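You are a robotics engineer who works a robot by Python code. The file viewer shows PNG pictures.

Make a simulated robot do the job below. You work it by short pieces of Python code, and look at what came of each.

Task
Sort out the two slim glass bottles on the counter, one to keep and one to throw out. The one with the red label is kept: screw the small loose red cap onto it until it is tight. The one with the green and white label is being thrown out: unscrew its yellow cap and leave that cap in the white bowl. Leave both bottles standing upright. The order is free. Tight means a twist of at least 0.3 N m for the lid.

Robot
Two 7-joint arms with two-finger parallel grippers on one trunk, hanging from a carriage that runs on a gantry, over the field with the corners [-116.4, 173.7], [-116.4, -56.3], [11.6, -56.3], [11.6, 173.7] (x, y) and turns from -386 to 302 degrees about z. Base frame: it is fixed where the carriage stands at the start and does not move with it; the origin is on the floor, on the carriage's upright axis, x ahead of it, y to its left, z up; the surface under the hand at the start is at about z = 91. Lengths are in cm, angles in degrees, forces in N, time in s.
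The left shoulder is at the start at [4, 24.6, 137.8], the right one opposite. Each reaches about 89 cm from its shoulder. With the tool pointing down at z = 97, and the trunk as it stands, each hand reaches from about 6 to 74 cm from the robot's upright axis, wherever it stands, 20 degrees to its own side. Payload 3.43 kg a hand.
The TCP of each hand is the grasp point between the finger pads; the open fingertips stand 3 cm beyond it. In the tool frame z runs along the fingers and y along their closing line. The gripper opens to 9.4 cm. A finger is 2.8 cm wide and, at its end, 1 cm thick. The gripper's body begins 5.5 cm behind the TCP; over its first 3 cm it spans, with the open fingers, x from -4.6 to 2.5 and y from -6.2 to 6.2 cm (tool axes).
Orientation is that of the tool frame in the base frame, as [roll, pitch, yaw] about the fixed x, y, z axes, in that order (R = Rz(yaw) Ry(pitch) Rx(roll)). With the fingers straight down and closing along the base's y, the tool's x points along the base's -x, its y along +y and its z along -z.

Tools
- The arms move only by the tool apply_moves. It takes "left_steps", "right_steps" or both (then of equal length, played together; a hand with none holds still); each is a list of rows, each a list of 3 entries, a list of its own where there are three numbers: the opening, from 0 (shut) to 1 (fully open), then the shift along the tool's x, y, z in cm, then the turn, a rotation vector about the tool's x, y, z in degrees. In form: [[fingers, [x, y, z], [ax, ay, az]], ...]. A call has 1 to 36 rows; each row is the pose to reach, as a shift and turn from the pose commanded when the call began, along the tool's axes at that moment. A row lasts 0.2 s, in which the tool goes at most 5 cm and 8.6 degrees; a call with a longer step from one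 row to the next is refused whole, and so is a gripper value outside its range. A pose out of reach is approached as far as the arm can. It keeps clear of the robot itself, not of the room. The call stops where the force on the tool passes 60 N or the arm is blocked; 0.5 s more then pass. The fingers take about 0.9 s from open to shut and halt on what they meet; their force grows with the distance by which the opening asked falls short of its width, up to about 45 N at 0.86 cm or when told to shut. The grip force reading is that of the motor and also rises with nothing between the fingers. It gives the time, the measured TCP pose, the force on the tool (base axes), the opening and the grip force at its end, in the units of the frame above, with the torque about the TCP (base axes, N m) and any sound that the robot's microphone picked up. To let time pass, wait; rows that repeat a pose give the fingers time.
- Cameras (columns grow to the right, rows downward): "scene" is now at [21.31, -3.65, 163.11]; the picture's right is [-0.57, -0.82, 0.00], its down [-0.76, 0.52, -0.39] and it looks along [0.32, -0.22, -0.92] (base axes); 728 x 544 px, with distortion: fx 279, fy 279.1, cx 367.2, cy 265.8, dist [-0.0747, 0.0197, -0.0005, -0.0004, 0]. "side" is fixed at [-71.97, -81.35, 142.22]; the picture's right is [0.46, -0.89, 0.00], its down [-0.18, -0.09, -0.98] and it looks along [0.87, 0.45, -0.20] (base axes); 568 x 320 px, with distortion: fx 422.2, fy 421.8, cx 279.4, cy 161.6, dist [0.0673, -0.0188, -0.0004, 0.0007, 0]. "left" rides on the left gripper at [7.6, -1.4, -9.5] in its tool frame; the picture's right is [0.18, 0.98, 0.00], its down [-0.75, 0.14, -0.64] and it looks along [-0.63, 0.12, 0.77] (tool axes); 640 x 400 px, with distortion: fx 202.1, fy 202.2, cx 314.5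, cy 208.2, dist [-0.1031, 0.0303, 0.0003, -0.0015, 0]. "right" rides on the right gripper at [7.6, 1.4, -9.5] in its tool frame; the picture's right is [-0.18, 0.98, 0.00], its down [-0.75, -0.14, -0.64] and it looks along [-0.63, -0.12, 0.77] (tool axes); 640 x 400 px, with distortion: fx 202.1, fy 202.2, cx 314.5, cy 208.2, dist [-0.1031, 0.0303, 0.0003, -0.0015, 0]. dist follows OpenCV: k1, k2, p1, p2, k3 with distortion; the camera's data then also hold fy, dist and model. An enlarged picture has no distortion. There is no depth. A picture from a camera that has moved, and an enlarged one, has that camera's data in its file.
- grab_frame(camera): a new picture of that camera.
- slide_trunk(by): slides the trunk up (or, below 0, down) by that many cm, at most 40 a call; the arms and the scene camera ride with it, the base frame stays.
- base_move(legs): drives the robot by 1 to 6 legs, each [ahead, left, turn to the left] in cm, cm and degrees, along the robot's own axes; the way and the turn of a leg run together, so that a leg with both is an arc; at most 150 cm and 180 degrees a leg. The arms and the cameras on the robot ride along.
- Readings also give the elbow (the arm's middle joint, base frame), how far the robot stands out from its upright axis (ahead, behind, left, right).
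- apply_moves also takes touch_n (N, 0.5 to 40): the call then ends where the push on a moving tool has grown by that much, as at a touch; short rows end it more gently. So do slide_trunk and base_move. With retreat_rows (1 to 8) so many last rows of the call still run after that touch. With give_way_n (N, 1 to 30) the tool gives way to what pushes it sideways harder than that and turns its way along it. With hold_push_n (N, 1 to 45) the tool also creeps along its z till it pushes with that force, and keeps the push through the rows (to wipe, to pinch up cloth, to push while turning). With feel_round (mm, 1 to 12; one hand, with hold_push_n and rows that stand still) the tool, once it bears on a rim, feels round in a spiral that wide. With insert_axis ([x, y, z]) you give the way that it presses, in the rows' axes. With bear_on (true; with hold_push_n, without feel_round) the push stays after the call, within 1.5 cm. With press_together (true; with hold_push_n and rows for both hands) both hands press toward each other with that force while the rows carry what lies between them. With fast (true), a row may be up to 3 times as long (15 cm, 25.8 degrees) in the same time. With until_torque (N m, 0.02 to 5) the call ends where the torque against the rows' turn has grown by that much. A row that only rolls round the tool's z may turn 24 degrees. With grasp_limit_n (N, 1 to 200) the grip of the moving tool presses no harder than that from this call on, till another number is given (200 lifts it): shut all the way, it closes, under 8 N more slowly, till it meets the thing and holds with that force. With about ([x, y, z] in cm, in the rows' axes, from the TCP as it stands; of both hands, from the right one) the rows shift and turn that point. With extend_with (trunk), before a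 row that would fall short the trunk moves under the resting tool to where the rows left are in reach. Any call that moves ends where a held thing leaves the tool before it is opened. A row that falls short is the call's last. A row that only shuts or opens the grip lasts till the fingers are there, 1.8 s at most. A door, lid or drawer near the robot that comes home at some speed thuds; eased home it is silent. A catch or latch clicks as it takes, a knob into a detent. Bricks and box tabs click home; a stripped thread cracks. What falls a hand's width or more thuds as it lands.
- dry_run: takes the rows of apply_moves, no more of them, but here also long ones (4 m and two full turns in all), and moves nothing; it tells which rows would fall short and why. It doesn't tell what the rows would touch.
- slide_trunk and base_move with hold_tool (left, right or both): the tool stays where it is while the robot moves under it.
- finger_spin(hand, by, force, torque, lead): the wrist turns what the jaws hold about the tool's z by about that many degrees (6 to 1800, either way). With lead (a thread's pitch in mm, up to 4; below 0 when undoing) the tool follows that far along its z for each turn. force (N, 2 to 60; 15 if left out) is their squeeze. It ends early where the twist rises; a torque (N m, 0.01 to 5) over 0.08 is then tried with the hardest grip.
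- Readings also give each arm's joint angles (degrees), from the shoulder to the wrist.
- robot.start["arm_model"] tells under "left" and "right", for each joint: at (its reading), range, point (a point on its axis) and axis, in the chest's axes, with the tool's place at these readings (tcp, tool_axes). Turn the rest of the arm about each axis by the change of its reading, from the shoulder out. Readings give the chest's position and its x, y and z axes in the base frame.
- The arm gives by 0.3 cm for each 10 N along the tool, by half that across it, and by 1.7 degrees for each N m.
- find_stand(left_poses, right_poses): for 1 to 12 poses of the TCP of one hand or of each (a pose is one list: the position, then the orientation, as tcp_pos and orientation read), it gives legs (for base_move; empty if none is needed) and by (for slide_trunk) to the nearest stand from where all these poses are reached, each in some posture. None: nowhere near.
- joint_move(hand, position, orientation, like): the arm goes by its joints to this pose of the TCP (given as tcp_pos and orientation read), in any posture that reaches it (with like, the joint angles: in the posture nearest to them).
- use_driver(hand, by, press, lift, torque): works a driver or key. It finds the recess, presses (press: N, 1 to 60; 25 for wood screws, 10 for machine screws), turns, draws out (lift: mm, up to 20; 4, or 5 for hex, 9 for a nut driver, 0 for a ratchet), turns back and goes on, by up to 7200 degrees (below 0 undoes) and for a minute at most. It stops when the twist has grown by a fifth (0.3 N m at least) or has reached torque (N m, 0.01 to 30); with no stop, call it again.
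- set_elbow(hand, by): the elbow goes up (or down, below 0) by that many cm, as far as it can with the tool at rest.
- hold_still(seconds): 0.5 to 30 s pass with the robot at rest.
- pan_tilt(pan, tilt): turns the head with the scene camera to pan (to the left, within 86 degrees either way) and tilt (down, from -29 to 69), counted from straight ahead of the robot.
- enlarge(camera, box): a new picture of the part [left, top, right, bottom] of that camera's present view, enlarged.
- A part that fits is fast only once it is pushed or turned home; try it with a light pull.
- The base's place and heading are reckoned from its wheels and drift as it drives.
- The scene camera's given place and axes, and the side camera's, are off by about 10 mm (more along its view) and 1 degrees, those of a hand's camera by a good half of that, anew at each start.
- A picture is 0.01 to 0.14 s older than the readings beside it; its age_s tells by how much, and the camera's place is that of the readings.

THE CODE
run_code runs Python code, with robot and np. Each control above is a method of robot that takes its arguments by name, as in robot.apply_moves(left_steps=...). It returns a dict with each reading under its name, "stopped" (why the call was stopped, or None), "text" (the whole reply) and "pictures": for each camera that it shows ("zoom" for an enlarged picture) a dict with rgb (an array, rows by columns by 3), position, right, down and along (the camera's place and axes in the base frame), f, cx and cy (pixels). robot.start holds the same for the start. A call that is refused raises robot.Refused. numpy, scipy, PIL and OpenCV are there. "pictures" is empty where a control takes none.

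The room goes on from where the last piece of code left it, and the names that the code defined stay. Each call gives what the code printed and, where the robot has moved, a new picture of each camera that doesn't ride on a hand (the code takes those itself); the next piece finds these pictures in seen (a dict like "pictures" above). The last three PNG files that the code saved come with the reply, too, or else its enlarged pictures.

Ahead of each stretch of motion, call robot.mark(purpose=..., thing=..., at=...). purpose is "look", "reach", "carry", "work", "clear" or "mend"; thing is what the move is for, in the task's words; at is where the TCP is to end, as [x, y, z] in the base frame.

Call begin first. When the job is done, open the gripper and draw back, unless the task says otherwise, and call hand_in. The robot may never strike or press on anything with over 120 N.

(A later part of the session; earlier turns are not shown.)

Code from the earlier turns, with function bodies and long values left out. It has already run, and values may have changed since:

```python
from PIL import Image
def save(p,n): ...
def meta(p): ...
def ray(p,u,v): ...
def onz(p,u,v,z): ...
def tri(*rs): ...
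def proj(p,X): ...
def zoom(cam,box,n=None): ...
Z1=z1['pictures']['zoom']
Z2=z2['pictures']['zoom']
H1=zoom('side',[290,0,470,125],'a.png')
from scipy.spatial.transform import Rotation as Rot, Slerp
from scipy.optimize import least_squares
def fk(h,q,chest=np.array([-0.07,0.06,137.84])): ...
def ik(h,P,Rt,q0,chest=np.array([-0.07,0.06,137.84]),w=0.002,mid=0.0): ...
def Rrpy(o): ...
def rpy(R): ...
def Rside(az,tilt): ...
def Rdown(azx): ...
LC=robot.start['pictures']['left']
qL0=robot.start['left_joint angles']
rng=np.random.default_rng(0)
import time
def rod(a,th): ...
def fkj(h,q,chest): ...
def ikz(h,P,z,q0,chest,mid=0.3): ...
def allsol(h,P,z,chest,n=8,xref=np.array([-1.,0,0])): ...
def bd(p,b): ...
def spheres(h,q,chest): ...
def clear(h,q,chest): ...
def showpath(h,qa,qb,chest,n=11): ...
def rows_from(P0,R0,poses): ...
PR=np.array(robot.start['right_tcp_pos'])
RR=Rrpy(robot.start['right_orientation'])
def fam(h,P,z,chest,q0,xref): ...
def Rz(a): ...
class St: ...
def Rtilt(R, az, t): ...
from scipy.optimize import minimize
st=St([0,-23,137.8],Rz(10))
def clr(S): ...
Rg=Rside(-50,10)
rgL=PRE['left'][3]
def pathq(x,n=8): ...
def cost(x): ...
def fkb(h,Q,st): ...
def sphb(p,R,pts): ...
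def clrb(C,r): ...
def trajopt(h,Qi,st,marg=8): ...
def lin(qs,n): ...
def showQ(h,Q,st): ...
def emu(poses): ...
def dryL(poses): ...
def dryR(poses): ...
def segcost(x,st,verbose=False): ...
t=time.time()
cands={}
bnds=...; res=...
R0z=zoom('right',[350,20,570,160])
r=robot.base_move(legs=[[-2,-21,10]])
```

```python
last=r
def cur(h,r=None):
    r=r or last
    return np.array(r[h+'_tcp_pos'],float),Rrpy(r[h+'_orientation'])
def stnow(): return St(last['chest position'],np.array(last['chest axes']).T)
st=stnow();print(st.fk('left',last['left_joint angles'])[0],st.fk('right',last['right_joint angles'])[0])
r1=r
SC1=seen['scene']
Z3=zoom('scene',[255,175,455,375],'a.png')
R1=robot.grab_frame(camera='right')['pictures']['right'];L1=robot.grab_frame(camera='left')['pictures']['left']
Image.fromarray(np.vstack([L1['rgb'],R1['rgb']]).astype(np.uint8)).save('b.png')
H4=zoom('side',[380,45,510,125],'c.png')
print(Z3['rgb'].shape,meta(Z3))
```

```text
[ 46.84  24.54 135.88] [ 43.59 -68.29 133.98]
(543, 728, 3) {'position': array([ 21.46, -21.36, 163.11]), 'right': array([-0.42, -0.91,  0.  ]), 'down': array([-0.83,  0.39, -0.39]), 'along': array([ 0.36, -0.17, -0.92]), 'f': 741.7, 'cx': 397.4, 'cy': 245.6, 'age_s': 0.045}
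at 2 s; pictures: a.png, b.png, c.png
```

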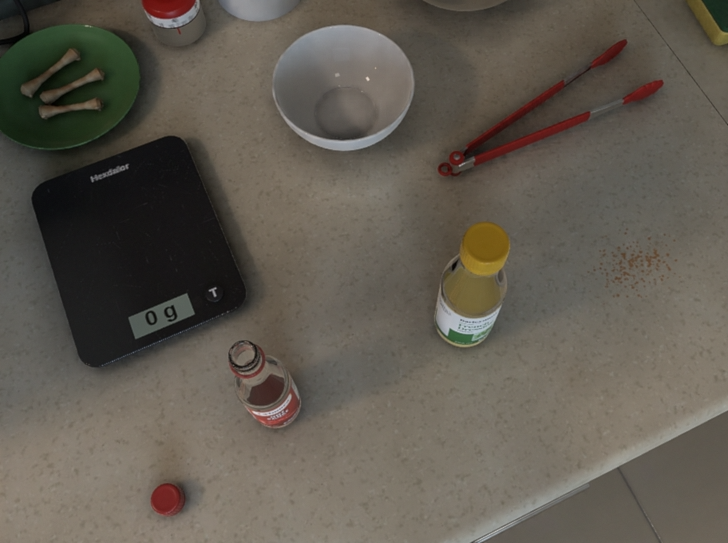

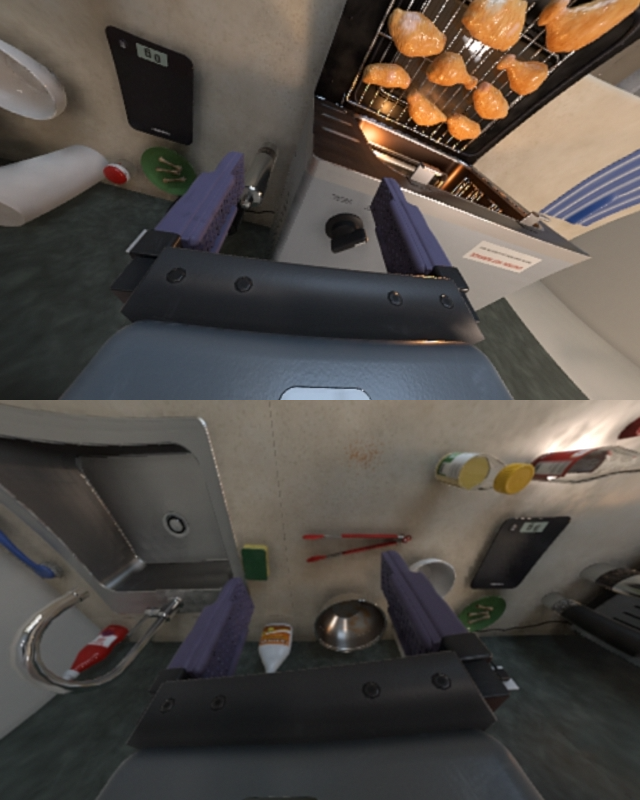

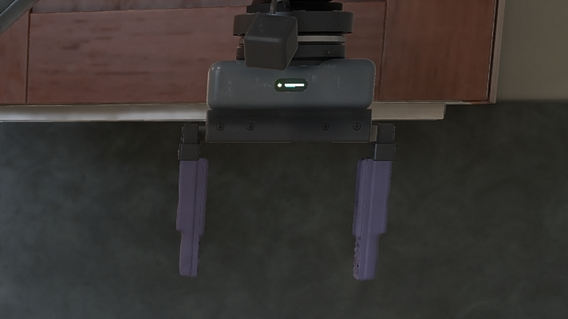

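```python
print('yellow',tri(ray(Z1,512,98),ray(Z3,486.5,242),ray(R0z,185,286),ray(R1,519,78)),tri(ray(Z1,512,98),ray(Z3,486.5,242)),tri(ray(R0z,185,286),ray(R1,519,78)))
print('mouth',tri(ray(Z1,263,264),ray(Z3,243,354),ray(R0z,542,208)),tri(ray(Z1,263,264),ray(Z3,243,354)))
print('cap',tri(ray(Z1,157,476),ray(Z3,165.5,498.5),ray(R0z,547,73)),tri(ray(Z1,157,476),ray(Z3,165.5,498.5)))
print('bowl',onz(Z3,343,82,97),onz(Z3,273,85,97),onz(Z3,414,82,97),onz(Z3,346,112,91.7))
P,R=cur('right')
print('tips in side',proj(H4,[P+R@np.array([0,s*5.19,3]) for s in (1,-1)]),proj(H1,[PR+RR@np.array([0,s*5.19,3]) for s in (1,-1)]))
print('oven corner',tri(ray(LC,164,40),ray(L1,312,155)),'knob',tri(ray(LC,252,148),ray(L1,347,234)))
qv=np.array([96,-2,22,31,77,-42,-57.])
segcost(qv,st,True);showQ('left',lin([qL0,qv],9),st)
Rg=Rside(-50,10)
qw,_=st.ik('left',[27,-22,101],Rg,[5,20,-60,100,20,-10])
Q,c=trajopt('left',lin([qv,[30,5,-30,115,60,-50,-130],qw],15),st);showQ('left',Q,st)
```

```text
yellow (array([ 39.48, -37.54, 109.95]), [0.20739033144392582, 0.1536508231587841, 0.2246006700754279, 0.41978248858155454]) (array([ 39.39, -37.22, 110.53]), [0.09643846672141632, 0.09643846672143212]) (array([ 39.19, -38.11, 110.7 ]), [0.24374388922796852, 0.24374388922797405])
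mouth (array([ 39.45, -17.04, 108.97]), [0.1479267351177458, 0.13007567895121613, 0.057845032141391826]) (array([ 39.29, -16.98, 109.53]), [0.10322734135178248, 0.10322734135175592])
cap (array([35.35, -4.67, 91.98]), [0.2572488254973128, 0.19363004603076833, 0.16439218781662926]) (array([35.18, -4.77, 93.2 ]), [0.15121872496994537, 0.15121872496994435])
bowl [ 66.92 -35.99  97.  ] [ 69.71 -29.05  97.  ] [ 63.73 -42.89  97.  ] [ 66.66 -35.86  91.7 ]
tips in side [[186.14 288.3 ]
 [357.91 293.02]] [[222.63 299.9 ]
 [326.2  304.85]]
oven corner (array([ 47.76,  24.86, 126.69]), [0.1161200863037358, 0.11612008630373596]) knob (array([ 54.54,  31.9 , 128.9 ]), [0.3407501959706792, 0.34075019597066897])
len 40.55651495473803 rot 74.99001396639453 togo 75.88625933550036 140.41111437351705 off 13.12565960160568 sink 0.0
0 [ 134.  -11.  122.   75.   84.   47. -144.] [ 47.  25. 136.] z [-0. -0. -1.] x [-0.99 -0.17  0.  ] el [ 25.   4. 160.] oven 2.5
1 [ 129.  -10.  109.   70.   83.   36. -133.] [ 49.  31. 138.] z [ 0.14  0.13 -0.98] x [-0.89 -0.41 -0.18] el [ 27.   5. 158.] oven 4.5
2 [ 125.   -9.   97.   64.   82.   25. -122.] [ 50.  36. 141.] z [ 0.25  0.28 -0.93] x [-0.75 -0.55 -0.37] el [ 28.   6. 157.] oven 7.7
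3 [ 120.   -8.   84.   59.   81.   13. -111.] [ 52.  40. 145.] z [ 0.33  0.42 -0.84] x [-0.6  -0.6  -0.53] el [ 29.   7. 155.] oven 11.5
4 [ 115.   -7.   72.   53.   80.    2. -100.] [ 55.  42. 148.] z [ 0.4   0.52 -0.75] x [-0.47 -0.59 -0.66] el [ 30.   8. 153.] oven 15.0
5 [110.  -5.  59.  48.  80.  -9. -90.] [ 57.  41. 150.] z [ 0.46  0.58 -0.67] x [-0.39 -0.55 -0.74] el [ 31.   8. 151.] oven 17.1
6 [106.  -4.  47.  42.  79. -20. -79.] [ 61.  40. 150.] z [ 0.5   0.6  -0.63] x [-0.36 -0.51 -0.78] el [ 31.   9. 149.] oven 16.4
7 [101.  -3.  34.  37.  78. -31. -68.] [ 64.  38. 148.] z [ 0.51  0.59 -0.62] x [-0.38 -0.5  -0.78] el [ 32.   9. 147.] oven 14.2
8 [ 96.  -2.  22.  31.  77. -42. -57.] [ 66.  35. 143.] z [ 0.49  0.56 -0.67] x [-0.42 -0.52 -0.75] el [ 33.   9. 144.] oven 10.4
0 [ 96.  -2.  22.  31.  77. -42. -57.] [ 66.  35. 143.] z [ 0.49  0.56 -0.67] x [-0.42 -0.52 -0.75] el [ 33.   9. 144.] oven 10.4
1 [ 78. -10.  12.  60.  80. -40. -70.] [ 65.  31. 142.] z [ 0.53  0.69 -0.5 ] x [-0.43 -0.29 -0.85] el [ 33.   4. 134.] cab 5.6
2 [ 62. -12.   1.  81.  80. -37. -77.] [ 62.  26. 140.] z [ 0.57  0.75 -0.33] x [-0.44 -0.05 -0.89] el [ 31.   2. 125.] oven 5.9
3 [ 49. -11. -11.  96.  79. -34. -83.] [ 59.  21. 138.] z [ 0.63  0.76 -0.15] x [-0.45  0.2  -0.87] el [ 27.   1. 118.] oven 6.6
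4 [ 35.  -6. -22. 107.  74. -28. -85.] [ 56.  17. 135.] z [0.68 0.74 0.02] x [-0.47  0.45 -0.76] el [ 22.   3. 112.] oven 7.9
5 [ 24.   2. -30. 115.  69. -22. -88.] [ 53.  13. 132.] z [0.73 0.66 0.17] x [-0.46  0.66 -0.59] el [ 16.   6. 108.] oven 9.3
6 [ 14.  10. -37. 121.  64. -14. -91.] [ 50.  10. 129.] z [0.79 0.54 0.29] x [-0.42  0.82 -0.38] el [ 10.   9. 106.] door 10.3
7 [  6.  18. -43. 125.  59.  -7. -96.] [ 47.   6. 126.] z [0.85 0.38 0.38] x [-0.36  0.93 -0.13] el [  4.  13. 105.] door 10.4
8 [   0.   26.  -47.  127.   55.    0. -102.] [ 44.   2. 123.] z [0.89 0.19 0.42] x [-0.27  0.95  0.14] el [ -0.  17. 106.] door 12.0
9 [  -4.   34.  -51.  129.   49.    6. -110.] [ 40.  -1. 120.] z [ 0.91 -0.01  0.41] x [-0.17  0.91  0.39] el [ -3.  20. 108.] red 11.2
10 [  -7.   40.  -55.  130.   44.    9. -120.] [ 37.  -5. 116.] z [ 0.91 -0.2   0.36] x [-0.06  0.79  0.61] el [ -5.  23. 110.] red 10.7
11 [  -9.   45.  -59.  130.   38.   10. -132.] [ 34.  -8. 113.] z [ 0.89 -0.38  0.27] x [0.03 0.61 0.79] el [ -6.  25. 112.] red 7.2
12 [  -9.   48.  -63.  130.   31.    8. -144.] [ 30. -12. 109.] z [ 0.84 -0.53  0.13] x [0.09 0.38 0.92] el [ -7.  26. 113.] red 5.2
13 [  -6.   46.  -67.  128.   22.    2. -157.] [ 28. -17. 105.] z [ 0.75 -0.66 -0.01] x [0.13 0.13 0.98] el [ -6.  25. 112.] red 3.5
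14 [  -1.   40.  -69.  124.   12.   -8. -167.] [ 27. -22. 101.] z [ 0.63 -0.75 -0.17] x [ 0.11 -0.13  0.98] el [ -3.  23. 110.] red 3.9
at 2 s; pictures: none, as the robot has not moved
```

```python
pv,Rv,_=st.fk('left',qv)
robot.mark(purpose='reach',thing='bottle with the green and white label',at=[float(v) for v in pv])
last=robot.joint_move(hand='left',position=[float(v) for v in pv],orientation=[float(v) for v in rpy(Rv)],like=[float(v) for v in qv]);print(last['text'])
```

```text
time_s: 5.2
left_tcp_pos: [66.26, 34.97, 143.36]
left_orientation: [-178.6, 48.2, -129.0]
left_contact_force: [0.5, -0.1, 0.2]
left_ft_torque: [-0.04, -0.04, 0.02]
left_finger_gap: 9.41
left_grip_force: 0.2
left_joint angles: [96.0, -2.0, 22.0, 30.8, 76.9, -41.9, -56.6]
left_elbow: [32.64, 8.99, 144.24]
right_tcp_pos: [43.54, -68.3, 133.91]
right_orientation: [-179.9, 0.0, -170.4]
right_contact_force: [-0.1, 0.2, 0.4]
right_ft_torque: [0.0, 0.0, 0.0]
right_finger_gap: 9.37
right_grip_force: 0.0
right_joint angles: [3.8, 129.5, -1.1, 102.5, -83.6, 39.1, 103.0]
right_elbow: [14.0, -70.16, 159.46]
trunk travel left (down, up): [-61.1, 17.0]
robot x, y, heading: [-0.33, -21.54, 9.9]
stands out: [81.2, 9.4, 50.8, 59.8]
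chest position: [-0.15, -21.36, 137.83]
chest axes: [[0.9857, 0.1687, -0.0001], [-0.1687, 0.9857, 0.0], [0.0, 0.0, 1.0]]
head pan, tilt: [-34.5, 66.8]
at 5 s; pictures: scene, side
```

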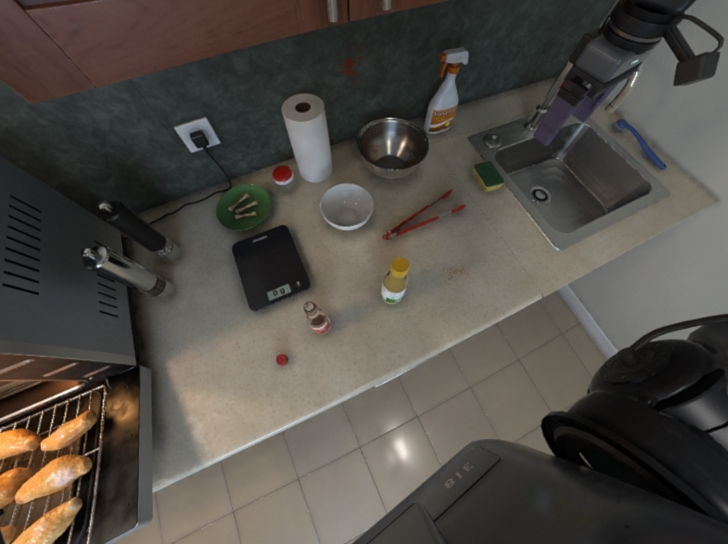

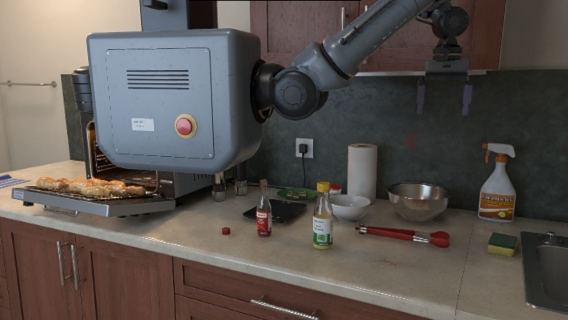

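```python
from scipy.interpolate import CubicSpline, PchipInterpolator
from scipy.spatial.transform import RotationSpline
st=stnow()
GB=np.array([39.45,-37.5]);RB=np.array([39.4,-17.05]);RCAP=np.array([35.3,-4.75])
def curve(keys):
    # keys: list of (g,P,R); returns function of u in [0,1], and the length in rows at full pace
    P=np.array([k[1] for k in keys],float);Rs=Rot.from_matrix(np.array([k[2] for k in keys]));g=np.array([k[0] for k in keys],float)
    d=np.maximum(np.linalg.norm(np.diff(P,axis=0),axis=1)/5,np.degrees((Rs[1:]*Rs[:-1].inv()).magnitude())/8.6)+1e-6
    s=np.r_[0,np.cumsum(d)];L=s[-1];s=s/L
    fp=PchipInterpolator(s,P);fr=RotationSpline(s,Rs) if len(keys)>2 else Slerp(s,Rs)
    return (lambda u:(float(np.interp(u,s,g)),fp(u),fr(float(np.clip(u,0,1))).as_matrix())),L
def ease(n,k=2.5):
    t=np.arange(n)+0.5;v=np.minimum(1,np.minimum(t+.3,n-t+.3)/k);return np.cumsum(v)/v.sum()
def stepmax(P0,R0,poses):
    P=np.array([P0]+[p[1] for p in poses]);Rs=Rot.from_matrix(np.array([R0]+[p[2] for p in poses]))
    return np.linalg.norm(np.diff(P,axis=0),axis=1).max(),np.degrees((Rs[1:]*Rs[:-1].inv()).magnitude()).max()
def sample(keys,n=None,vmax=4.5,wmax=8.2):
    f,L=curve(keys)
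    if n: return [f(u) for u in ease(n)]
    for n in range(2,200):
        ps=[f(u) for u in ease(n)];a,b=stepmax(keys[0][1],keys[0][2],ps)
        if a<=vmax and b<=wmax: return ps
CMD={'left':(pv.copy(),Rv.copy()),'right':cur('right')}
Rg=Rside(-50,10);Gg=np.r_[GB,98.3];Ppre=Gg-10*Rg[:,2]
qe,_=st.ik('left',Ppre,Rg,[5,20,-60,100,20,-10])
Q2,c=trajopt('left',lin(list(Q)+[qe],29),st,7);showQ('left',Q2[::2],st)
p,R,_=fkb('left',Q2,st)
keys=[(1,*CMD['left'])]+[(1,p[i],R[i]) for i in range(4,28,4)]+[(1,Ppre,Rg)]
psL=sample(keys);print(len(psL))
print(robot.dry_run(left_steps=rows_from(*CMD['left'],psL[:36]))['text'])
```

```text
0 [ 96.  -2.  22.  31.  77. -42. -57.] [ 66.  35. 143.] z [ 0.49  0.56 -0.67] x [-0.42 -0.52 -0.75] el [ 33.   9. 144.] oven 10.5
1 [ 78. -12.  16.  65.  80. -38. -75.] [ 64.  30. 142.] z [ 0.55  0.66 -0.5 ] x [-0.43 -0.29 -0.85] el [ 33.   3. 134.] cab 6.5
2 [ 62. -17.   5.  86.  80. -35. -85.] [ 61.  25. 140.] z [ 0.6   0.72 -0.35] x [-0.46 -0.05 -0.89] el [ 31.  -1. 125.] oven 6.9
3 [ 46. -15.  -9. 102.  78. -33. -91.] [ 58.  20. 138.] z [ 0.65  0.74 -0.19] x [-0.49  0.21 -0.85] el [ 27.  -1. 118.] oven 7.0
4 [ 32. -10. -21. 113.  75. -29. -95.] [ 54.  15. 134.] z [ 0.7   0.71 -0.04] x [-0.5   0.46 -0.73] el [ 20.   0. 111.] oven 7.9
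5 [ 19.  -3. -31. 122.  71. -23. -99.] [ 50.  11. 131.] z [0.76 0.64 0.09] x [-0.49  0.67 -0.56] el [ 13.   2. 107.] oven 10.5
6 [   8.    5.  -40.  129.   66.  -15. -104.] [ 46.   7. 128.] z [0.83 0.52 0.19] x [-0.45  0.83 -0.34] el [  6.   6. 105.] red 13.1
7 [  -1.   13.  -47.  133.   62.   -8. -109.] [ 43.   2. 124.] z [0.89 0.38 0.25] x [-0.37  0.93 -0.09] el [  0.   9. 104.] red 12.0
8 [  -9.   21.  -53.  135.   57.   -0. -117.] [ 38.  -2. 121.] z [0.94 0.21 0.28] x [-0.26  0.95  0.16] el [ -5.  13. 105.] red 9.8
9 [ -14.   28.  -59.  135.   53.    5. -126.] [ 34.  -6. 117.] z [0.97 0.02 0.26] x [-0.13  0.9   0.41] el [ -9.  16. 107.] red 10.2
10 [ -18.   33.  -64.  135.   48.    9. -137.] [ 30. -11. 114.] z [ 0.97 -0.15  0.21] x [-0.01  0.79  0.62] el [-11.  18. 109.] red 7.0
11 [ -19.   35.  -68.  132.   42.    9. -149.] [ 26. -15. 110.] z [ 0.94 -0.33  0.13] x [0.11 0.61 0.78] el [-12.  19. 110.] red 6.6
12 [ -16.   33.  -70.  127.   33.    4. -159.] [ 25. -21. 107.] z [ 0.86 -0.51  0.05] x [0.18 0.4  0.9 ] el [-10.  18. 109.] red 6.7
13 [  -7.   29.  -71.  120.   22.   -4. -165.] [ 27. -26. 103.] z [ 0.75 -0.66 -0.05] x [0.19 0.14 0.97] el [ -6.  17. 107.] red 5.4
14 [   5.   23.  -68.  111.    7.  -13. -167.] [ 33. -30. 100.] z [ 0.63 -0.75 -0.17] x [ 0.11 -0.13  0.98] el [  2.  15. 106.] red 3.5
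30
left hand would fall short: row 24 (row 24: the arm would meet the robot's body; short by 2.6 cm and 275.0 degrees; another posture of the arm reaches the last pose; with extend_with the robot looks for a place from which the rows are in reach)
at 5 s; pictures: scene, side
```

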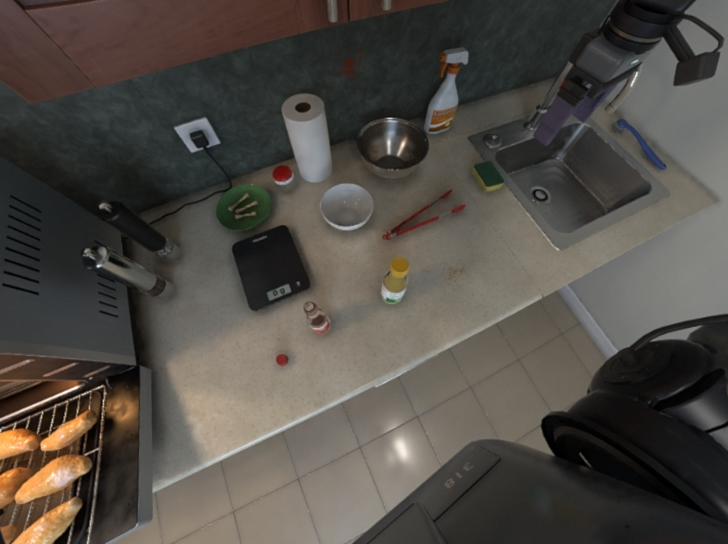

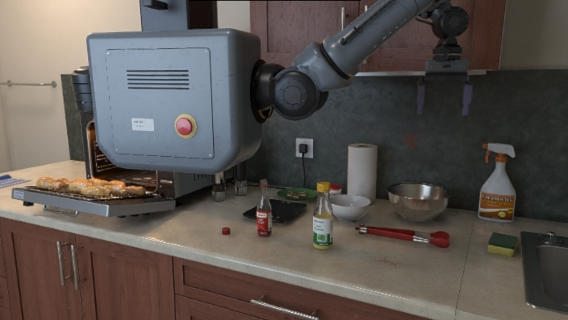

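```python
def rows_from(P0,R0,poses):
    out=[];prev=np.zeros(3)
    for g,P,R in poses:
        v=np.degrees(Rot.from_matrix(R0.T@R).as_rotvec());a=np.linalg.norm(v)
        if a>1e-6:
            v=min([v/a*(a+360*k) for k in (-2,-1,0,1)],key=lambda w:np.linalg.norm(w-prev))
        prev=v
        out.append([float(g),[float(x) for x in R0.T@(np.array(P,float)-P0)],[float(x) for x in v]])
    return out
rows=rows_from(*CMD['left'],psL+[(1,Gg,Rg)])
print(np.array([r[2] for r in rows])[20:].round(), np.linalg.norm(np.diff([r[2] for r in rows],axis=0),axis=1).round(1))
print(robot.dry_run(left_steps=rows)['text'])
qpre,e=st.ik('right',[39.4,-37.5,122],Rdown(200),[133,40,-121,124,-68,26]);print(qpre,e)
showQ('right',lin([last['right_joint angles'],qpre],11),st)
```

```text
[[ -24.  -97.  123.]
 [ -24. -104.  128.]
 [ -25. -110.  133.]
 [ -26. -118.  136.]
 [ -27. -126.  139.]
 [ -30. -134.  142.]
 [ -33. -142.  143.]
 [ -36. -151.  144.]
 [ -39. -157.  145.]
 [ -40. -160.  145.]
 [ -40. -160.  145.]] [5.7 8.  8.  7.9 7.9 8.  8.  8.  8.  8.  8.  8.  8.  8.  8.  8.  8.  8.  8.  8.  8.1 8.2 8.3 8.5 8.8 9.1 9.3 6.8 3.1 0. ]
every row is in reach
[ 136.39   47.06 -122.53  132.99  -72.05   24.36  160.63] 0.0
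0 [  4. 130.  -1. 102. -84.  39. 103.] [ 44. -68. 134.] z [-0. -0. -1.] x [-0.99 -0.17  0.  ] el [ 14. -70. 159.] cab 12.3
1 [ 17. 121. -13. 106. -82.  38. 109.] [ 41. -70. 130.] z [ 0.03  0.14 -0.99] x [-1.   -0.03 -0.03] el [ 11. -74. 155.] cab 15.6
2 [ 30. 113. -25. 109. -81.  36. 115.] [ 40. -68. 125.] z [ 0.04  0.29 -0.96] x [-1.    0.05 -0.02] el [ 10. -77. 150.] cab 16.9
3 [ 44. 105. -38. 112. -80.  35. 120.] [ 41. -63. 122.] z [ 0.02  0.42 -0.91] x [-1.    0.07  0.  ] el [ 11. -78. 144.] cab 16.4
4 [ 57.  97. -50. 115. -79.  33. 126.] [ 42. -57. 119.] z [-0.02  0.51 -0.86] x [-1.    0.02  0.03] el [ 14. -78. 140.] green 12.9
5 [ 70.  88. -62. 118. -78.  32. 132.] [ 42. -50. 119.] z [-0.08  0.55 -0.83] x [-1.   -0.07  0.04] el [ 18. -78. 138.] green 8.4
6 [ 83.  80. -74. 121. -77.  30. 138.] [ 42. -44. 119.] z [-0.14  0.54 -0.83] x [-0.98 -0.17  0.05] el [ 22. -76. 138.] green 5.8
7 [ 97.  72. -86. 124. -76.  29. 143.] [ 41. -39. 120.] z [-0.17  0.46 -0.87] x [-0.96 -0.27  0.05] el [ 26. -73. 140.] green 3.5
8 [110.  64. -98. 127. -74.  27. 149.] [ 40. -36. 121.] z [-0.16  0.34 -0.92] x [-0.94 -0.34  0.04] el [ 30. -71. 143.] green 4.3
9 [ 123.   55. -110.  130.  -73.   26.  155.] [ 39. -36. 121.] z [-0.1   0.18 -0.98] x [-0.93 -0.36  0.03] el [ 31. -68. 149.] green 5.6
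10 [ 136.   47. -123.  133.  -72.   24.  161.] [ 39. -37. 122.] z [ 0.  0. -1.] x [-0.94 -0.34  0.  ] el [ 30. -65. 155.] green 7.7
at 5 s; pictures: scene, side
```

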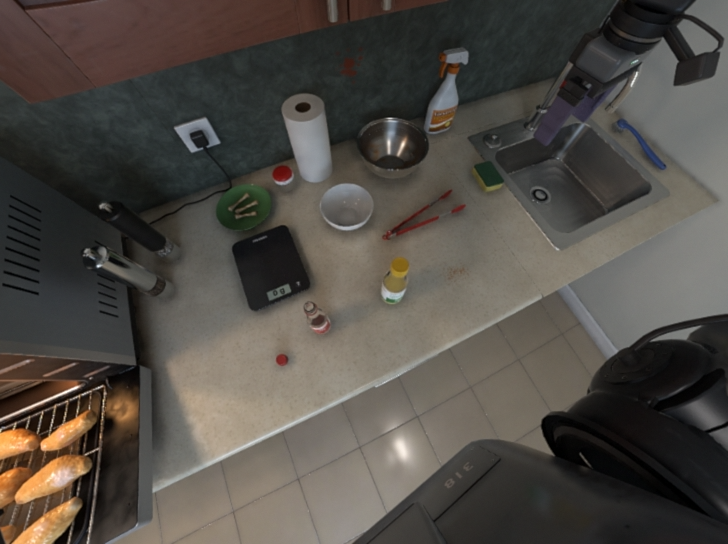

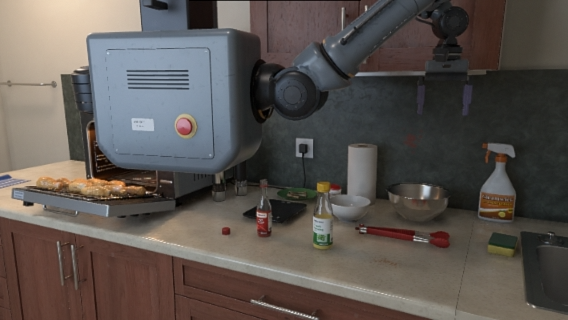

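```python
def brief(r):
    print('t',r['time_s'],'stopped',r['stopped'],'chest',r['chest position'])
    for h in ('left','right'):
        print(' ',h,r[h+'_tcp_pos'],r[h+'_orientation'],'F',r[h+'_contact_force'],'T',r[h+'_ft_torque'],'gap',r[h+'_finger_gap'],r[h+'_grip_force'],'q',r[h+'_joint angles'],'el',r[h+'_elbow'])
    known=set(robot.start.keys())
    for k in r:
        if k not in known: print('  *',k,r[k])
def go(L=None,R=None,**kw):
    global last
    a={}
    if L is not None: a['left_steps']=rows_from(*CMD['left'],L)
    if R is not None: a['right_steps']=rows_from(*CMD['right'],R)
    last=robot.apply_moves(**a,**kw);brief(last)
    for h,ps in (('left',L),('right',R)):
        if ps is not None:
            CMD[h]=cur(h) if last['stopped'] else (np.array(ps[-1][1],float),np.array(ps[-1][2]))
    return last
def dry(L=None,R=None):
    a={}
    if L is not None: a['left_steps']=rows_from(*CMD['left'],L)
    if R is not None: a['right_steps']=rows_from(*CMD['right'],R)
    t=robot.dry_run(**a)['text'];print(t);return t.startswith('every row')
def mark(p,t,at): robot.mark(purpose=p,thing=t,at=[float(v) for v in at])
def grab(c,n=None):
    p=robot.grab_frame(camera=c)['pictures'][c]
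    if n: save(p,n)
    return p
psL=sample(keys,34)
if dry(L=psL):
    mark('reach','bottle with the green and white label',Ppre)
    go(L=psL)
    L2=grab('left','a.png');r2=last
```

```text
every row is in reach
t 12.5 stopped None chest [-0.11, -21.3, 137.87]
  left [33.0, -30.04, 99.91] [-179.7, -80.2, -50.3] F [-0.3, -0.1, -0.1] T [-0.01, 0.01, 0.0] gap 9.41 0.0 q [12.3, 25.5, -77.6, 110.6, 14.9, -13.0, -162.5] el [5.14, 16.61, 106.92]
  right [43.53, -68.3, 133.92] [-179.9, 0.0, -170.4] F [-0.5, 0.7, -0.3] T [-0.01, 0.02, -0.01] gap 9.37 0.1 q [3.8, 129.6, -1.1, 102.4, -83.7, 39.2, 102.9] el [14.0, -70.16, 159.46]
  * left joints allow a turn about the tool's z of [40.0, -290.0]
at 12 s; pictures: scene, side, a.png
```

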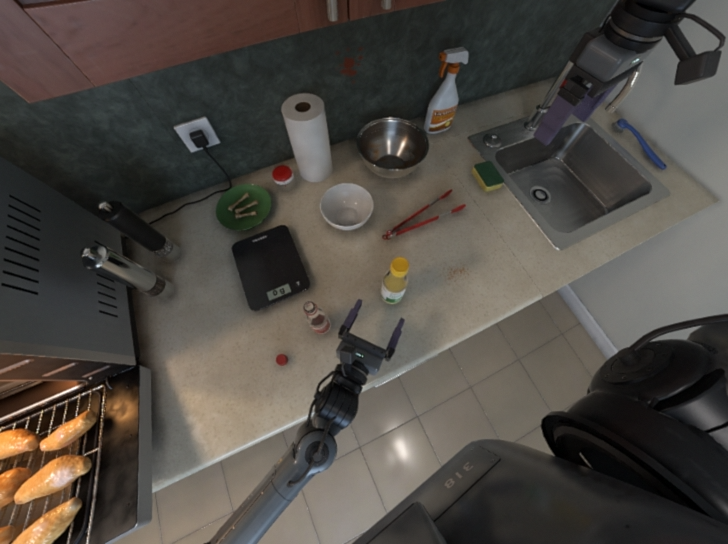

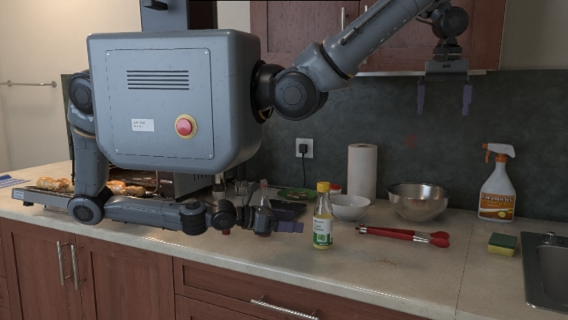

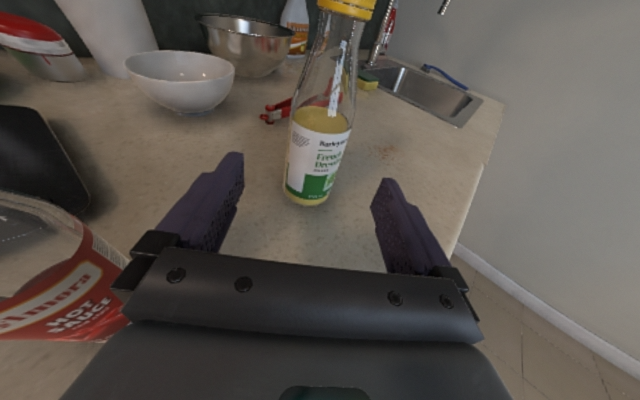

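```python
st=stnow()
Pt=np.array([39.4,-37.6,123.]);Rt=Rdown(200)
qpre,e=st.ik('right',Pt,Rt,[133,40,-121,124,-68,26]);print(qpre,e)
mark('reach','yellow cap',Pt)
last=robot.joint_move(hand='right',position=[float(v) for v in Pt],orientation=[float(v) for v in rpy(Rt)],like=[float(v) for v in qpre]);brief(last)
CMD['right']=(Pt,Rt);r3=last
R3=grab('right','a.png')
R3z=zoom('right',[190,20,440,220],'b.png');print(meta(R3z))
L3z=zoom('left',[170,0,470,230],'c.png');print(meta(L3z))
```

```text
[ 138.07   47.22 -122.56  132.89  -72.51   26.01  160.22] 0.0
t 18.1 stopped None chest [-0.1, -21.3, 137.88]
  left [32.99, -30.02, 99.94] [180.0, -80.2, -49.9] F [-0.6, -0.6, 1.2] T [0.01, -0.02, 0.02] gap 9.41 0.0 q [12.2, 25.5, -77.6, 110.6, 14.9, -13.0, -162.5] el [5.17, 16.49, 106.86]
  right [39.37, -37.69, 123.05] [179.7, -0.1, -160.1] F [0.2, 0.4, 0.1] T [0.0, 0.02, 0.02] gap 9.37 0.1 q [137.1, 47.6, -121.3, 132.7, -73.4, 26.0, 160.1] el [29.67, -64.84, 154.91]
{'position': array([ 31.75, -38.99, 132.51]), 'right': array([-0.16,  0.99,  0.  ]), 'down': array([0.76, 0.12, 0.64]), 'along': array([ 0.63,  0.1 , -0.77]), 'f': 366.2, 'cx': 317.3, 'cy': 374.4, 'age_s': 0.043}
{'position': array([ 28.84, -22.86, 109.13]), 'right': array([-0.73, -0.66,  0.18]), 'down': array([-0.6 ,  0.49, -0.63]), 'along': array([ 0.33, -0.57, -0.75]), 'f': 318.9, 'cx': 308.9, 'cy': 360.3, 'age_s': 0.022}
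at 18 s; pictures: scene, side, a.png, b.png, c.png
```

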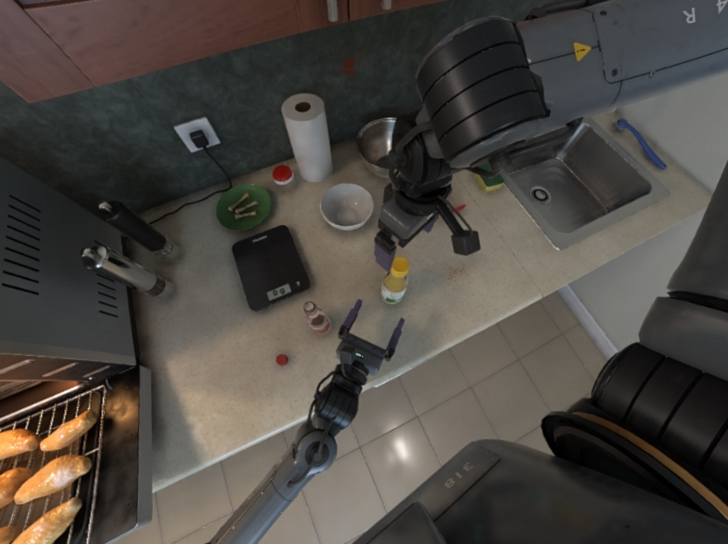

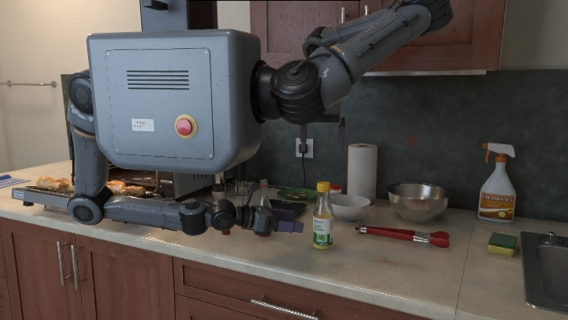

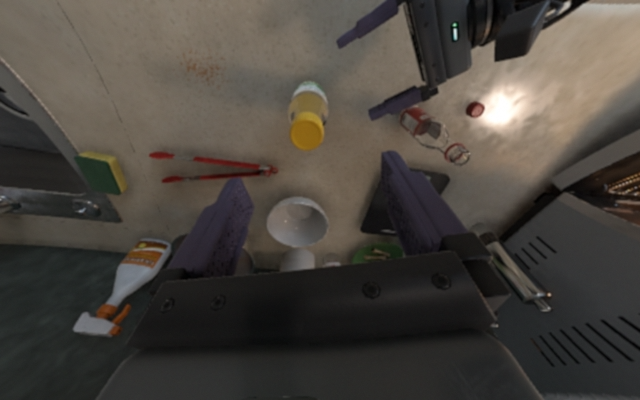

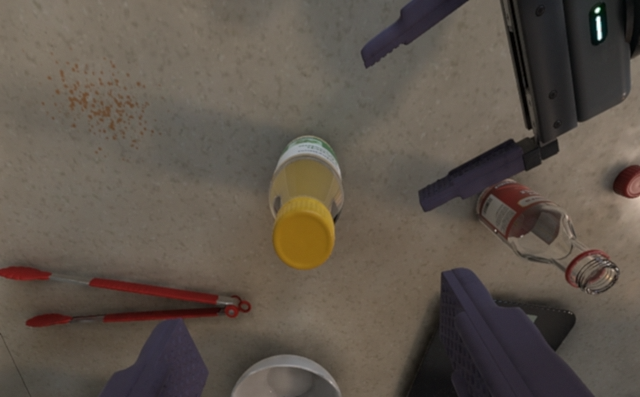

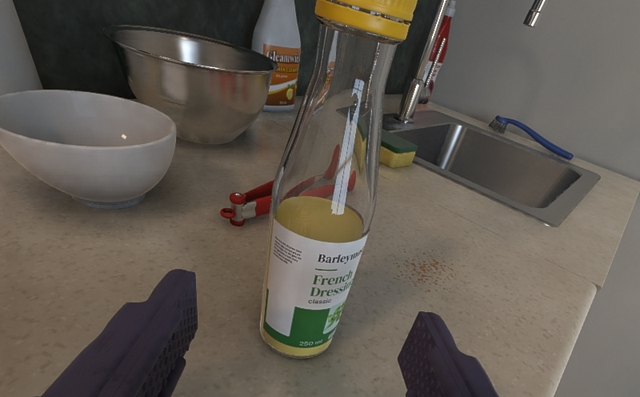

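```python
RF=zoom('right',[210,100,410,225],'a.png');print(meta(RF))
LF=zoom('left',[210,100,410,225],'b.png');print(meta(LF))
SD3=zoom('side',[235,130,395,255],'c.png');print(meta(SD3))
def tipc(h,r):
    P,R=cur(h,r);g=r[h+'_finger_gap']/2
    return np.array([P+R@np.array([x,s*(g+t),3]) for s in (-1,1) for x,t in ((1.4,0),(1.4,1),(-1.4,0))])
print(proj(RF,tipc('right',last)));print(proj(LF,tipc('left',last)))
print(proj(SD3,tipc('right',last)));print(proj(SD3,tipc('left',last)));print(proj(R3z,tipc('left',last)))
```

```text
{'position': array([ 31.75, -38.99, 132.51]), 'right': array([-0.16,  0.99,  0.  ]), 'down': array([0.76, 0.12, 0.64]), 'along': array([ 0.63,  0.1 , -0.77]), 'f': 611.3, 'cx': 333.8, 'cy': 344.7, 'age_s': 0.043}
{'position': array([ 28.84, -22.86, 109.13]), 'right': array([-0.73, -0.66,  0.18]), 'down': array([-0.6 ,  0.49, -0.63]), 'along': array([ 0.33, -0.57, -0.75]), 'f': 611.3, 'cx': 333.8, 'cy': 344.7, 'age_s': 0.022}
{'position': array([-71.97, -81.35, 142.22]), 'right': array([ 0.46, -0.89,  0.  ]), 'down': array([-0.18, -0.09, -0.98]), 'along': array([ 0.87,  0.45, -0.2 ]), 'f': 1080.1, 'cx': 193.5, 'cy': 80.6, 'age_s': 0.046}
[[126.1  239.19]
 [ 85.88 246.04]
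 [168.85 331.67]
 [539.   168.93]
 [587.31 160.71]
 [535.81 276.81]]
[[131.79 168.22]
 [ 84.12 160.11]
 [134.72 275.07]
 [541.85 237.92]
 [581.72 244.7 ]
 [499.58 329.75]]
[[343.79  63.16]
 [352.95  63.42]
 [343.6   58.61]
 [258.85  60.73]
 [249.88  60.47]
 [260.54  56.27]]
[[231.   214.49]
 [228.85 211.84]
 [226.96 236.92]
 [252.86 241.43]
 [255.38 244.54]
 [248.43 265.45]]
[[418.95 203.04]
 [423.3  214.13]
 [417.31 191.05]
 [368.46  74.23]
 [361.81  57.26]
 [370.24  69.45]]
at 18 s; pictures: a.png, b.png, c.png
```

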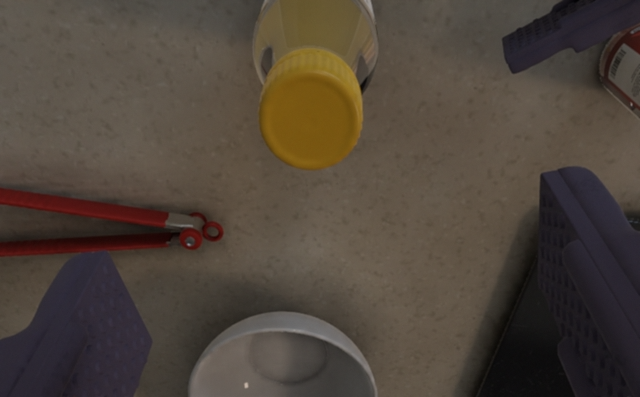

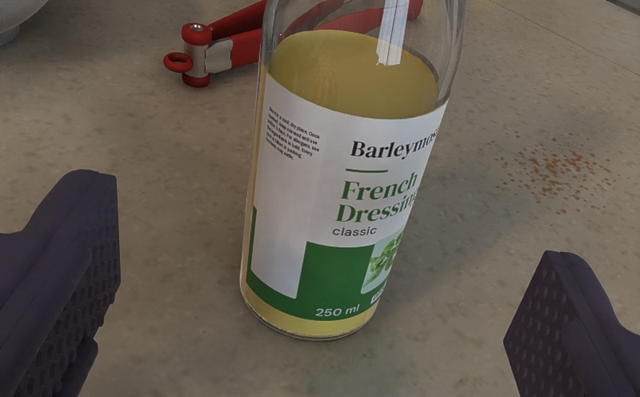

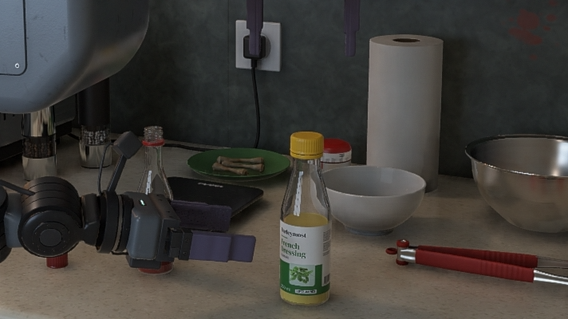

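```python
OBS=[]  # (camera, picture, stand, point or callable, u, v, sigma px)
def ob(cam,p,name,u,v,s=1.0,stand=1): OBS.append((cam,meta(p),stand,name,u,v,s))
def fing(h,r,sx,sy,t=0.):
    P,R=cur(h,r);g=r[h+'_finger_gap']/2
    return lambda G:P+R@np.array([sx*G[0],sy*(g+G[1]+t),G[2]])
for a in ((Z1,'Y',512,98),(Z1,'M',263,264),(Z1,'C',157,476),(Z1,'riv',404,41)): ob('scene',*a,1.2,0)
for a in ((Z3,'Y',486.5,242),(Z3,'M',243,354),(Z3,'C',165.5,498.5),(Z3,'riv',457,157),(Z3,'T',214,294)): ob('scene',*a,1.2)
ob('scene',Z1,'T',157,238,1.2,0);ob('right',R0z,'T',328,322,1.2,0)
for a in ((R0z,'Y',185,286),(R0z,'M',542,208),(R0z,'C',547,73)): ob('right',*a,2,0)
ob('right',R1,'Y',519,78,1.5)
for a in ((RF,'Y',311,120),(RF,'riv',190,240),(R3z,'M',599,276)): ob('right',*a,1.5)
ob('right',R3,'C',477,110,1)
ob('left',LF,'riv',198,29,1.5)
for a in ((Z2,'Y',359.5,59),(Z2,'M',169.5,50),(Z2,'C',50,203),(Z2,'riv',478,190)): ob('side',*a,1)
for sx,sy,u,v in ((1,-1,108,252),(-1,-1,152,341),(1,1,541,174),(-1,1,538,277)): ob('right',RF,fing('right',r3,sx,sy),u,v,2)
for sx,sy,u,v in ((1,-1,116,176),(-1,-1,120,279),(1,1,546,250),(-1,1,503,342)): ob('left',LF,fing('left',r3,sx,sy),u,v,2)
ob('side',SD3,fing('left',r3,0,1,1),253,250,1);ob('side',SD3,fing('right',r3,0,-1,.5),351,54,1.2);ob('side',SD3,fing('right',r3,0,1,.5),254.5,53.5,2)
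ob('side',H4,fing('right',r1,0,1,.5),188,275,3);ob('side',H4,fing('right',r1,0,-1,.5),364,278,3)
ob('right',RF,fing('left',r3,1,-1,1),512,73,3);ob('right',RF,fing('left',r3,-1,-1,0),503,39,3)
ob('right',R3z,fing('left',r3,1,1,0),366,68,2);ob('right',R3z,fing('left',r3,1,1,1),360,50,2)
CAMS=['scene','side','left','right']
def corr(p,e,dr=None):
    B=np.stack([p['right'],p['down'],p['along']],1);pos=np.array(p['position'])+B@e[:3];B=B@Rot.from_rotvec(np.radians(e[3:6])).as_matrix()
    if dr is not None: D=Rz(dr[2]);pos=D@pos+[dr[0],dr[1],0];B=D@B
    q=dict(p);q.update(position=pos,right=B[:,0],down=B[:,1],along=B[:,2]);return q
PT0={'Y':[39.5,-37.5,110],'M':[39.4,-17,109],'C':[35.3,-4.7,92.7],'riv':[55,-42,93],'T':[52,-16,93]}
def ba(verbose=True):
    global CAL,PT,GEO
    names=list(PT0);sig=np.r_[[.7,.7,1.2,.7,.7,.7],[.8,.8,1.3,.8,.8,.8],[.4,.4,.6,.4,.4,.4],[.4,.4,.6,.4,.4,.4],[.3,.3,.3],[.15,.15,.1]]
    def res(x):
        E=x[:24].reshape(4,6);dr=x[24:27];G=x[27:30]+[1.35,0,3];X=x[30:].reshape(-1,3);o=[]
        for cam,p,stand,nm,u,v,s in OBS:
            q=corr(p,E[CAMS.index(cam)],dr if stand==0 else None)
            o+=list((proj(q,nm(G) if callable(nm) else X[names.index(nm)])[0]-[u,v])/s)
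        return np.r_[o,x[:30]/sig]
    s=least_squares(res,np.r_[np.zeros(30),np.ravel([PT0[n] for n in names])],loss='soft_l1',f_scale=2)
    C=np.sqrt(np.diag(np.linalg.inv(s.jac.T@s.jac)))
    CAL=dict(zip(CAMS,s.x[:24].reshape(4,6)));PT=dict(zip(names,s.x[30:].reshape(-1,3)));GEO=s.x[27:30]+[1.35,0,3]
    if verbose:
        for k in CAL: print(k,CAL[k])
        print('drift',s.x[24:27],'geo',GEO)
        for i,n in enumerate(names): print(n,PT[n],'+-',C[30+3*i:33+3*i])
        print('res',np.abs(s.fun[:2*len(OBS)]).reshape(-1,2).max(1).round(1))
def cc(cam,p): return corr(p,CAL[cam])
ba()
def axis_from_edges(p,e1,e2,xy):
    o,d1=ray(p,*e1);_,d2=ray(p,*e2);a1=np.arctan2(d1[1],d1[0]);a2=np.arctan2(d2[1],d2[0]);a=(a1+a2)/2
    v=np.array(xy[:2])-o[:2];D=np.linalg.norm(v)
    return dict(az=round(np.degrees(a),1),left_of_guess=round(float(-np.cross([np.cos(a),np.sin(a),0],np.r_[v,0])[2]),2),diam=round(float(2*D*np.sin(abs(a1-a2)/2)),2),z=round(float(o[2]+D*d1[2]/np.hypot(*d1[:2])),1))
print(axis_from_edges(cc('left',LF),(241,270),(396,270),PT['Y']),axis_from_edges(cc('left',LF),(258,80),(451,100),PT['Y']),axis_from_edges(cc('left',L3z),(314,12),(408,33),PT['Y']))
print(axis_from_edges(cc('side',Z2),(339,81),(380,81),PT['Y']),axis_from_edges(cc('side',Z2),(326,165),(390,165),PT['Y']),axis_from_edges(cc('side',Z2),(326,259),(388,259),PT['Y']))
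```

```text
scene [ 0.4  -0.07  1.39  0.56  0.62 -0.15]
side [-0.17  0.44  0.7  -0.14  0.09  0.14]
left [ 0.18 -0.18  0.44  0.35 -0.19 -0.41]
right [ 0.37 -0.25  0.51 -0.12 -0.65  0.17]
drift [-0.02 -0.17 -0.02] geo [1.32 0.09 2.99]
Y [ 39.55 -38.35 110.53] +- [0.07 0.06 0.13]
M [ 39.51 -18.48 109.13] +- [0.12 0.12 0.16]
C [35.56 -6.61 92.59] +- [0.16 0.18 0.22]
riv [ 55.36 -45.45  93.85] +- [0.16 0.11 0.17]
T [ 51.93 -16.94  92.87] +- [0.18 0.15 0.26]
res [0.9 0.1 0.6 0.4 0.4 0.4 0.2 0.6 0.5 0.7 1.2 0.1 1.9 1.2 1.3 0.5 0.7 1.4 0.9 0.3 0.1 0.2 0.5 0.3 0.9 1.  0.3 1.6 0.  0.4 0.6 1.2 1.1 1.1 1.1 0.1 0.3 0.9 0.4
 0.5 0.4]
{'az': np.float64(-55.2), 'left_of_guess': -0.12, 'diam': 6.0, 'z': 91.6} {'az': np.float64(-54.9), 'left_of_guess': -0.03, 'diam': 5.88, 'z': 99.6} {'az': np.float64(-54.6), 'left_of_guess': 0.08, 'diam': 3.76, 'z': 108.3}
{'az': np.float64(20.9), 'left_of_guess': -0.06, 'diam': 3.73, 'z': 108.4} {'az': np.float64(20.9), 'left_of_guess': -0.07, 'diam': 5.91, 'z': 100.3} {'az': np.float64(20.9), 'left_of_guess': -0.16, 'diam': 5.81, 'z': 90.9}
at 18 s; pictures: none, as the robot has not moved
```

```python
GB=np.array([39.53,-38.38]);Gg=np.r_[GB,98.0]
kL=[(1,*CMD['left']),(1,Gg-5*Rg[:,2],Rg),(0.85,Gg,Rg)]
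kR=[(1,*CMD['right']),(0.8,np.r_[GB,116],Rdown(197)),(0.62,np.r_[GB,111.8],Rdown(195))]
psL=sample(kL,10);psR=sample(kR,10)
if dry(L=psL,R=psR):
    mark('reach','bottle with the green and white label',Gg)
    go(L=psL,R=psR)
    if not last['stopped']:
        go(L=[(0.68,Gg,Rg),(0.6,Gg,Rg),(0,Gg,Rg)])
    r4=last
    RF4=zoom('right',[220,140,420,265],'a.png');print(meta(RF4))
    L4=grab('left','b.png')
    SD4=zoom('side',[265,150,385,255],'c.png');print(meta(SD4))
```

```text
every row is in reach
t 20.7 stopped None chest [-0.09, -21.29, 137.86]
  left [39.48, -38.5, 97.94] [178.6, -80.1, -48.5] F [0.9, -0.4, 0.0] T [0.02, -0.03, 0.06] gap 8.07 0.0 q [17.8, 8.5, -76.9, 90.8, 12.3, -11.5, -160.0] el [10.06, 6.87, 105.78]
  right [39.57, -38.31, 111.64] [179.7, 0.2, -164.7] F [-0.6, -0.5, 0.1] T [-0.03, 0.0, 0.04] gap 6.01 0.1 q [122.5, 47.3, -128.2, 132.3, -65.8, 7.2, 163.7] el [33.61, -64.23, 149.3]
  * left joints allow a turn about the tool's z of [70.0, -140.0]
  * right joints allow a turn about the tool's z of [10.0, -340.0]
t 22.1 stopped None chest [-0.09, -21.29, 137.86]
  left [39.51, -38.52, 97.96] [-179.8, -79.8, -50.0] F [0.4, 0.6, 0.6] T [-0.04, 0.03, -0.01] gap 6.08 44.7 q [17.9, 8.4, -76.9, 90.8, 12.3, -11.8, -160.2] el [10.3, 7.14, 105.84]
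  right [39.57, -38.31, 111.65] [179.7, 0.2, -164.7] F [-0.3, 0.9, 0.2] T [-0.01, -0.02, 0.02] gap 6.01 0.0 q [122.5, 47.3, -128.2, 132.4, -65.9, 7.2, 163.7] el [33.61, -64.23, 149.3]
  * left_mean force [0.21, 0.54, 0.23]
  * right_mean force [-0.05, -0.15, 0.19]
  * left joints allow a turn about the tool's z of [70.0, -140.0]
{'position': array([ 31.89, -39.  , 121.3 ]), 'right': array([-0.08,  1.  ,  0.  ]), 'down': array([0.76, 0.06, 0.64]), 'along': array([ 0.64,  0.06, -0.77]), 'f': 617.2, 'cx': 300.7, 'cy': 216.9, 'age_s': 0.029}
{'position': array([-71.97, -81.35, 142.22]), 'right': array([ 0.46, -0.89,  0.  ]), 'down': array([-0.18, -0.09, -0.98]), 'along': array([ 0.87,  0.45, -0.2 ]), 'f': 1285.1, 'cx': 145.9, 'cy': 35.2, 'age_s': 0.032}
at 22 s; pictures: scene, side, a.png, b.png, c.png
```

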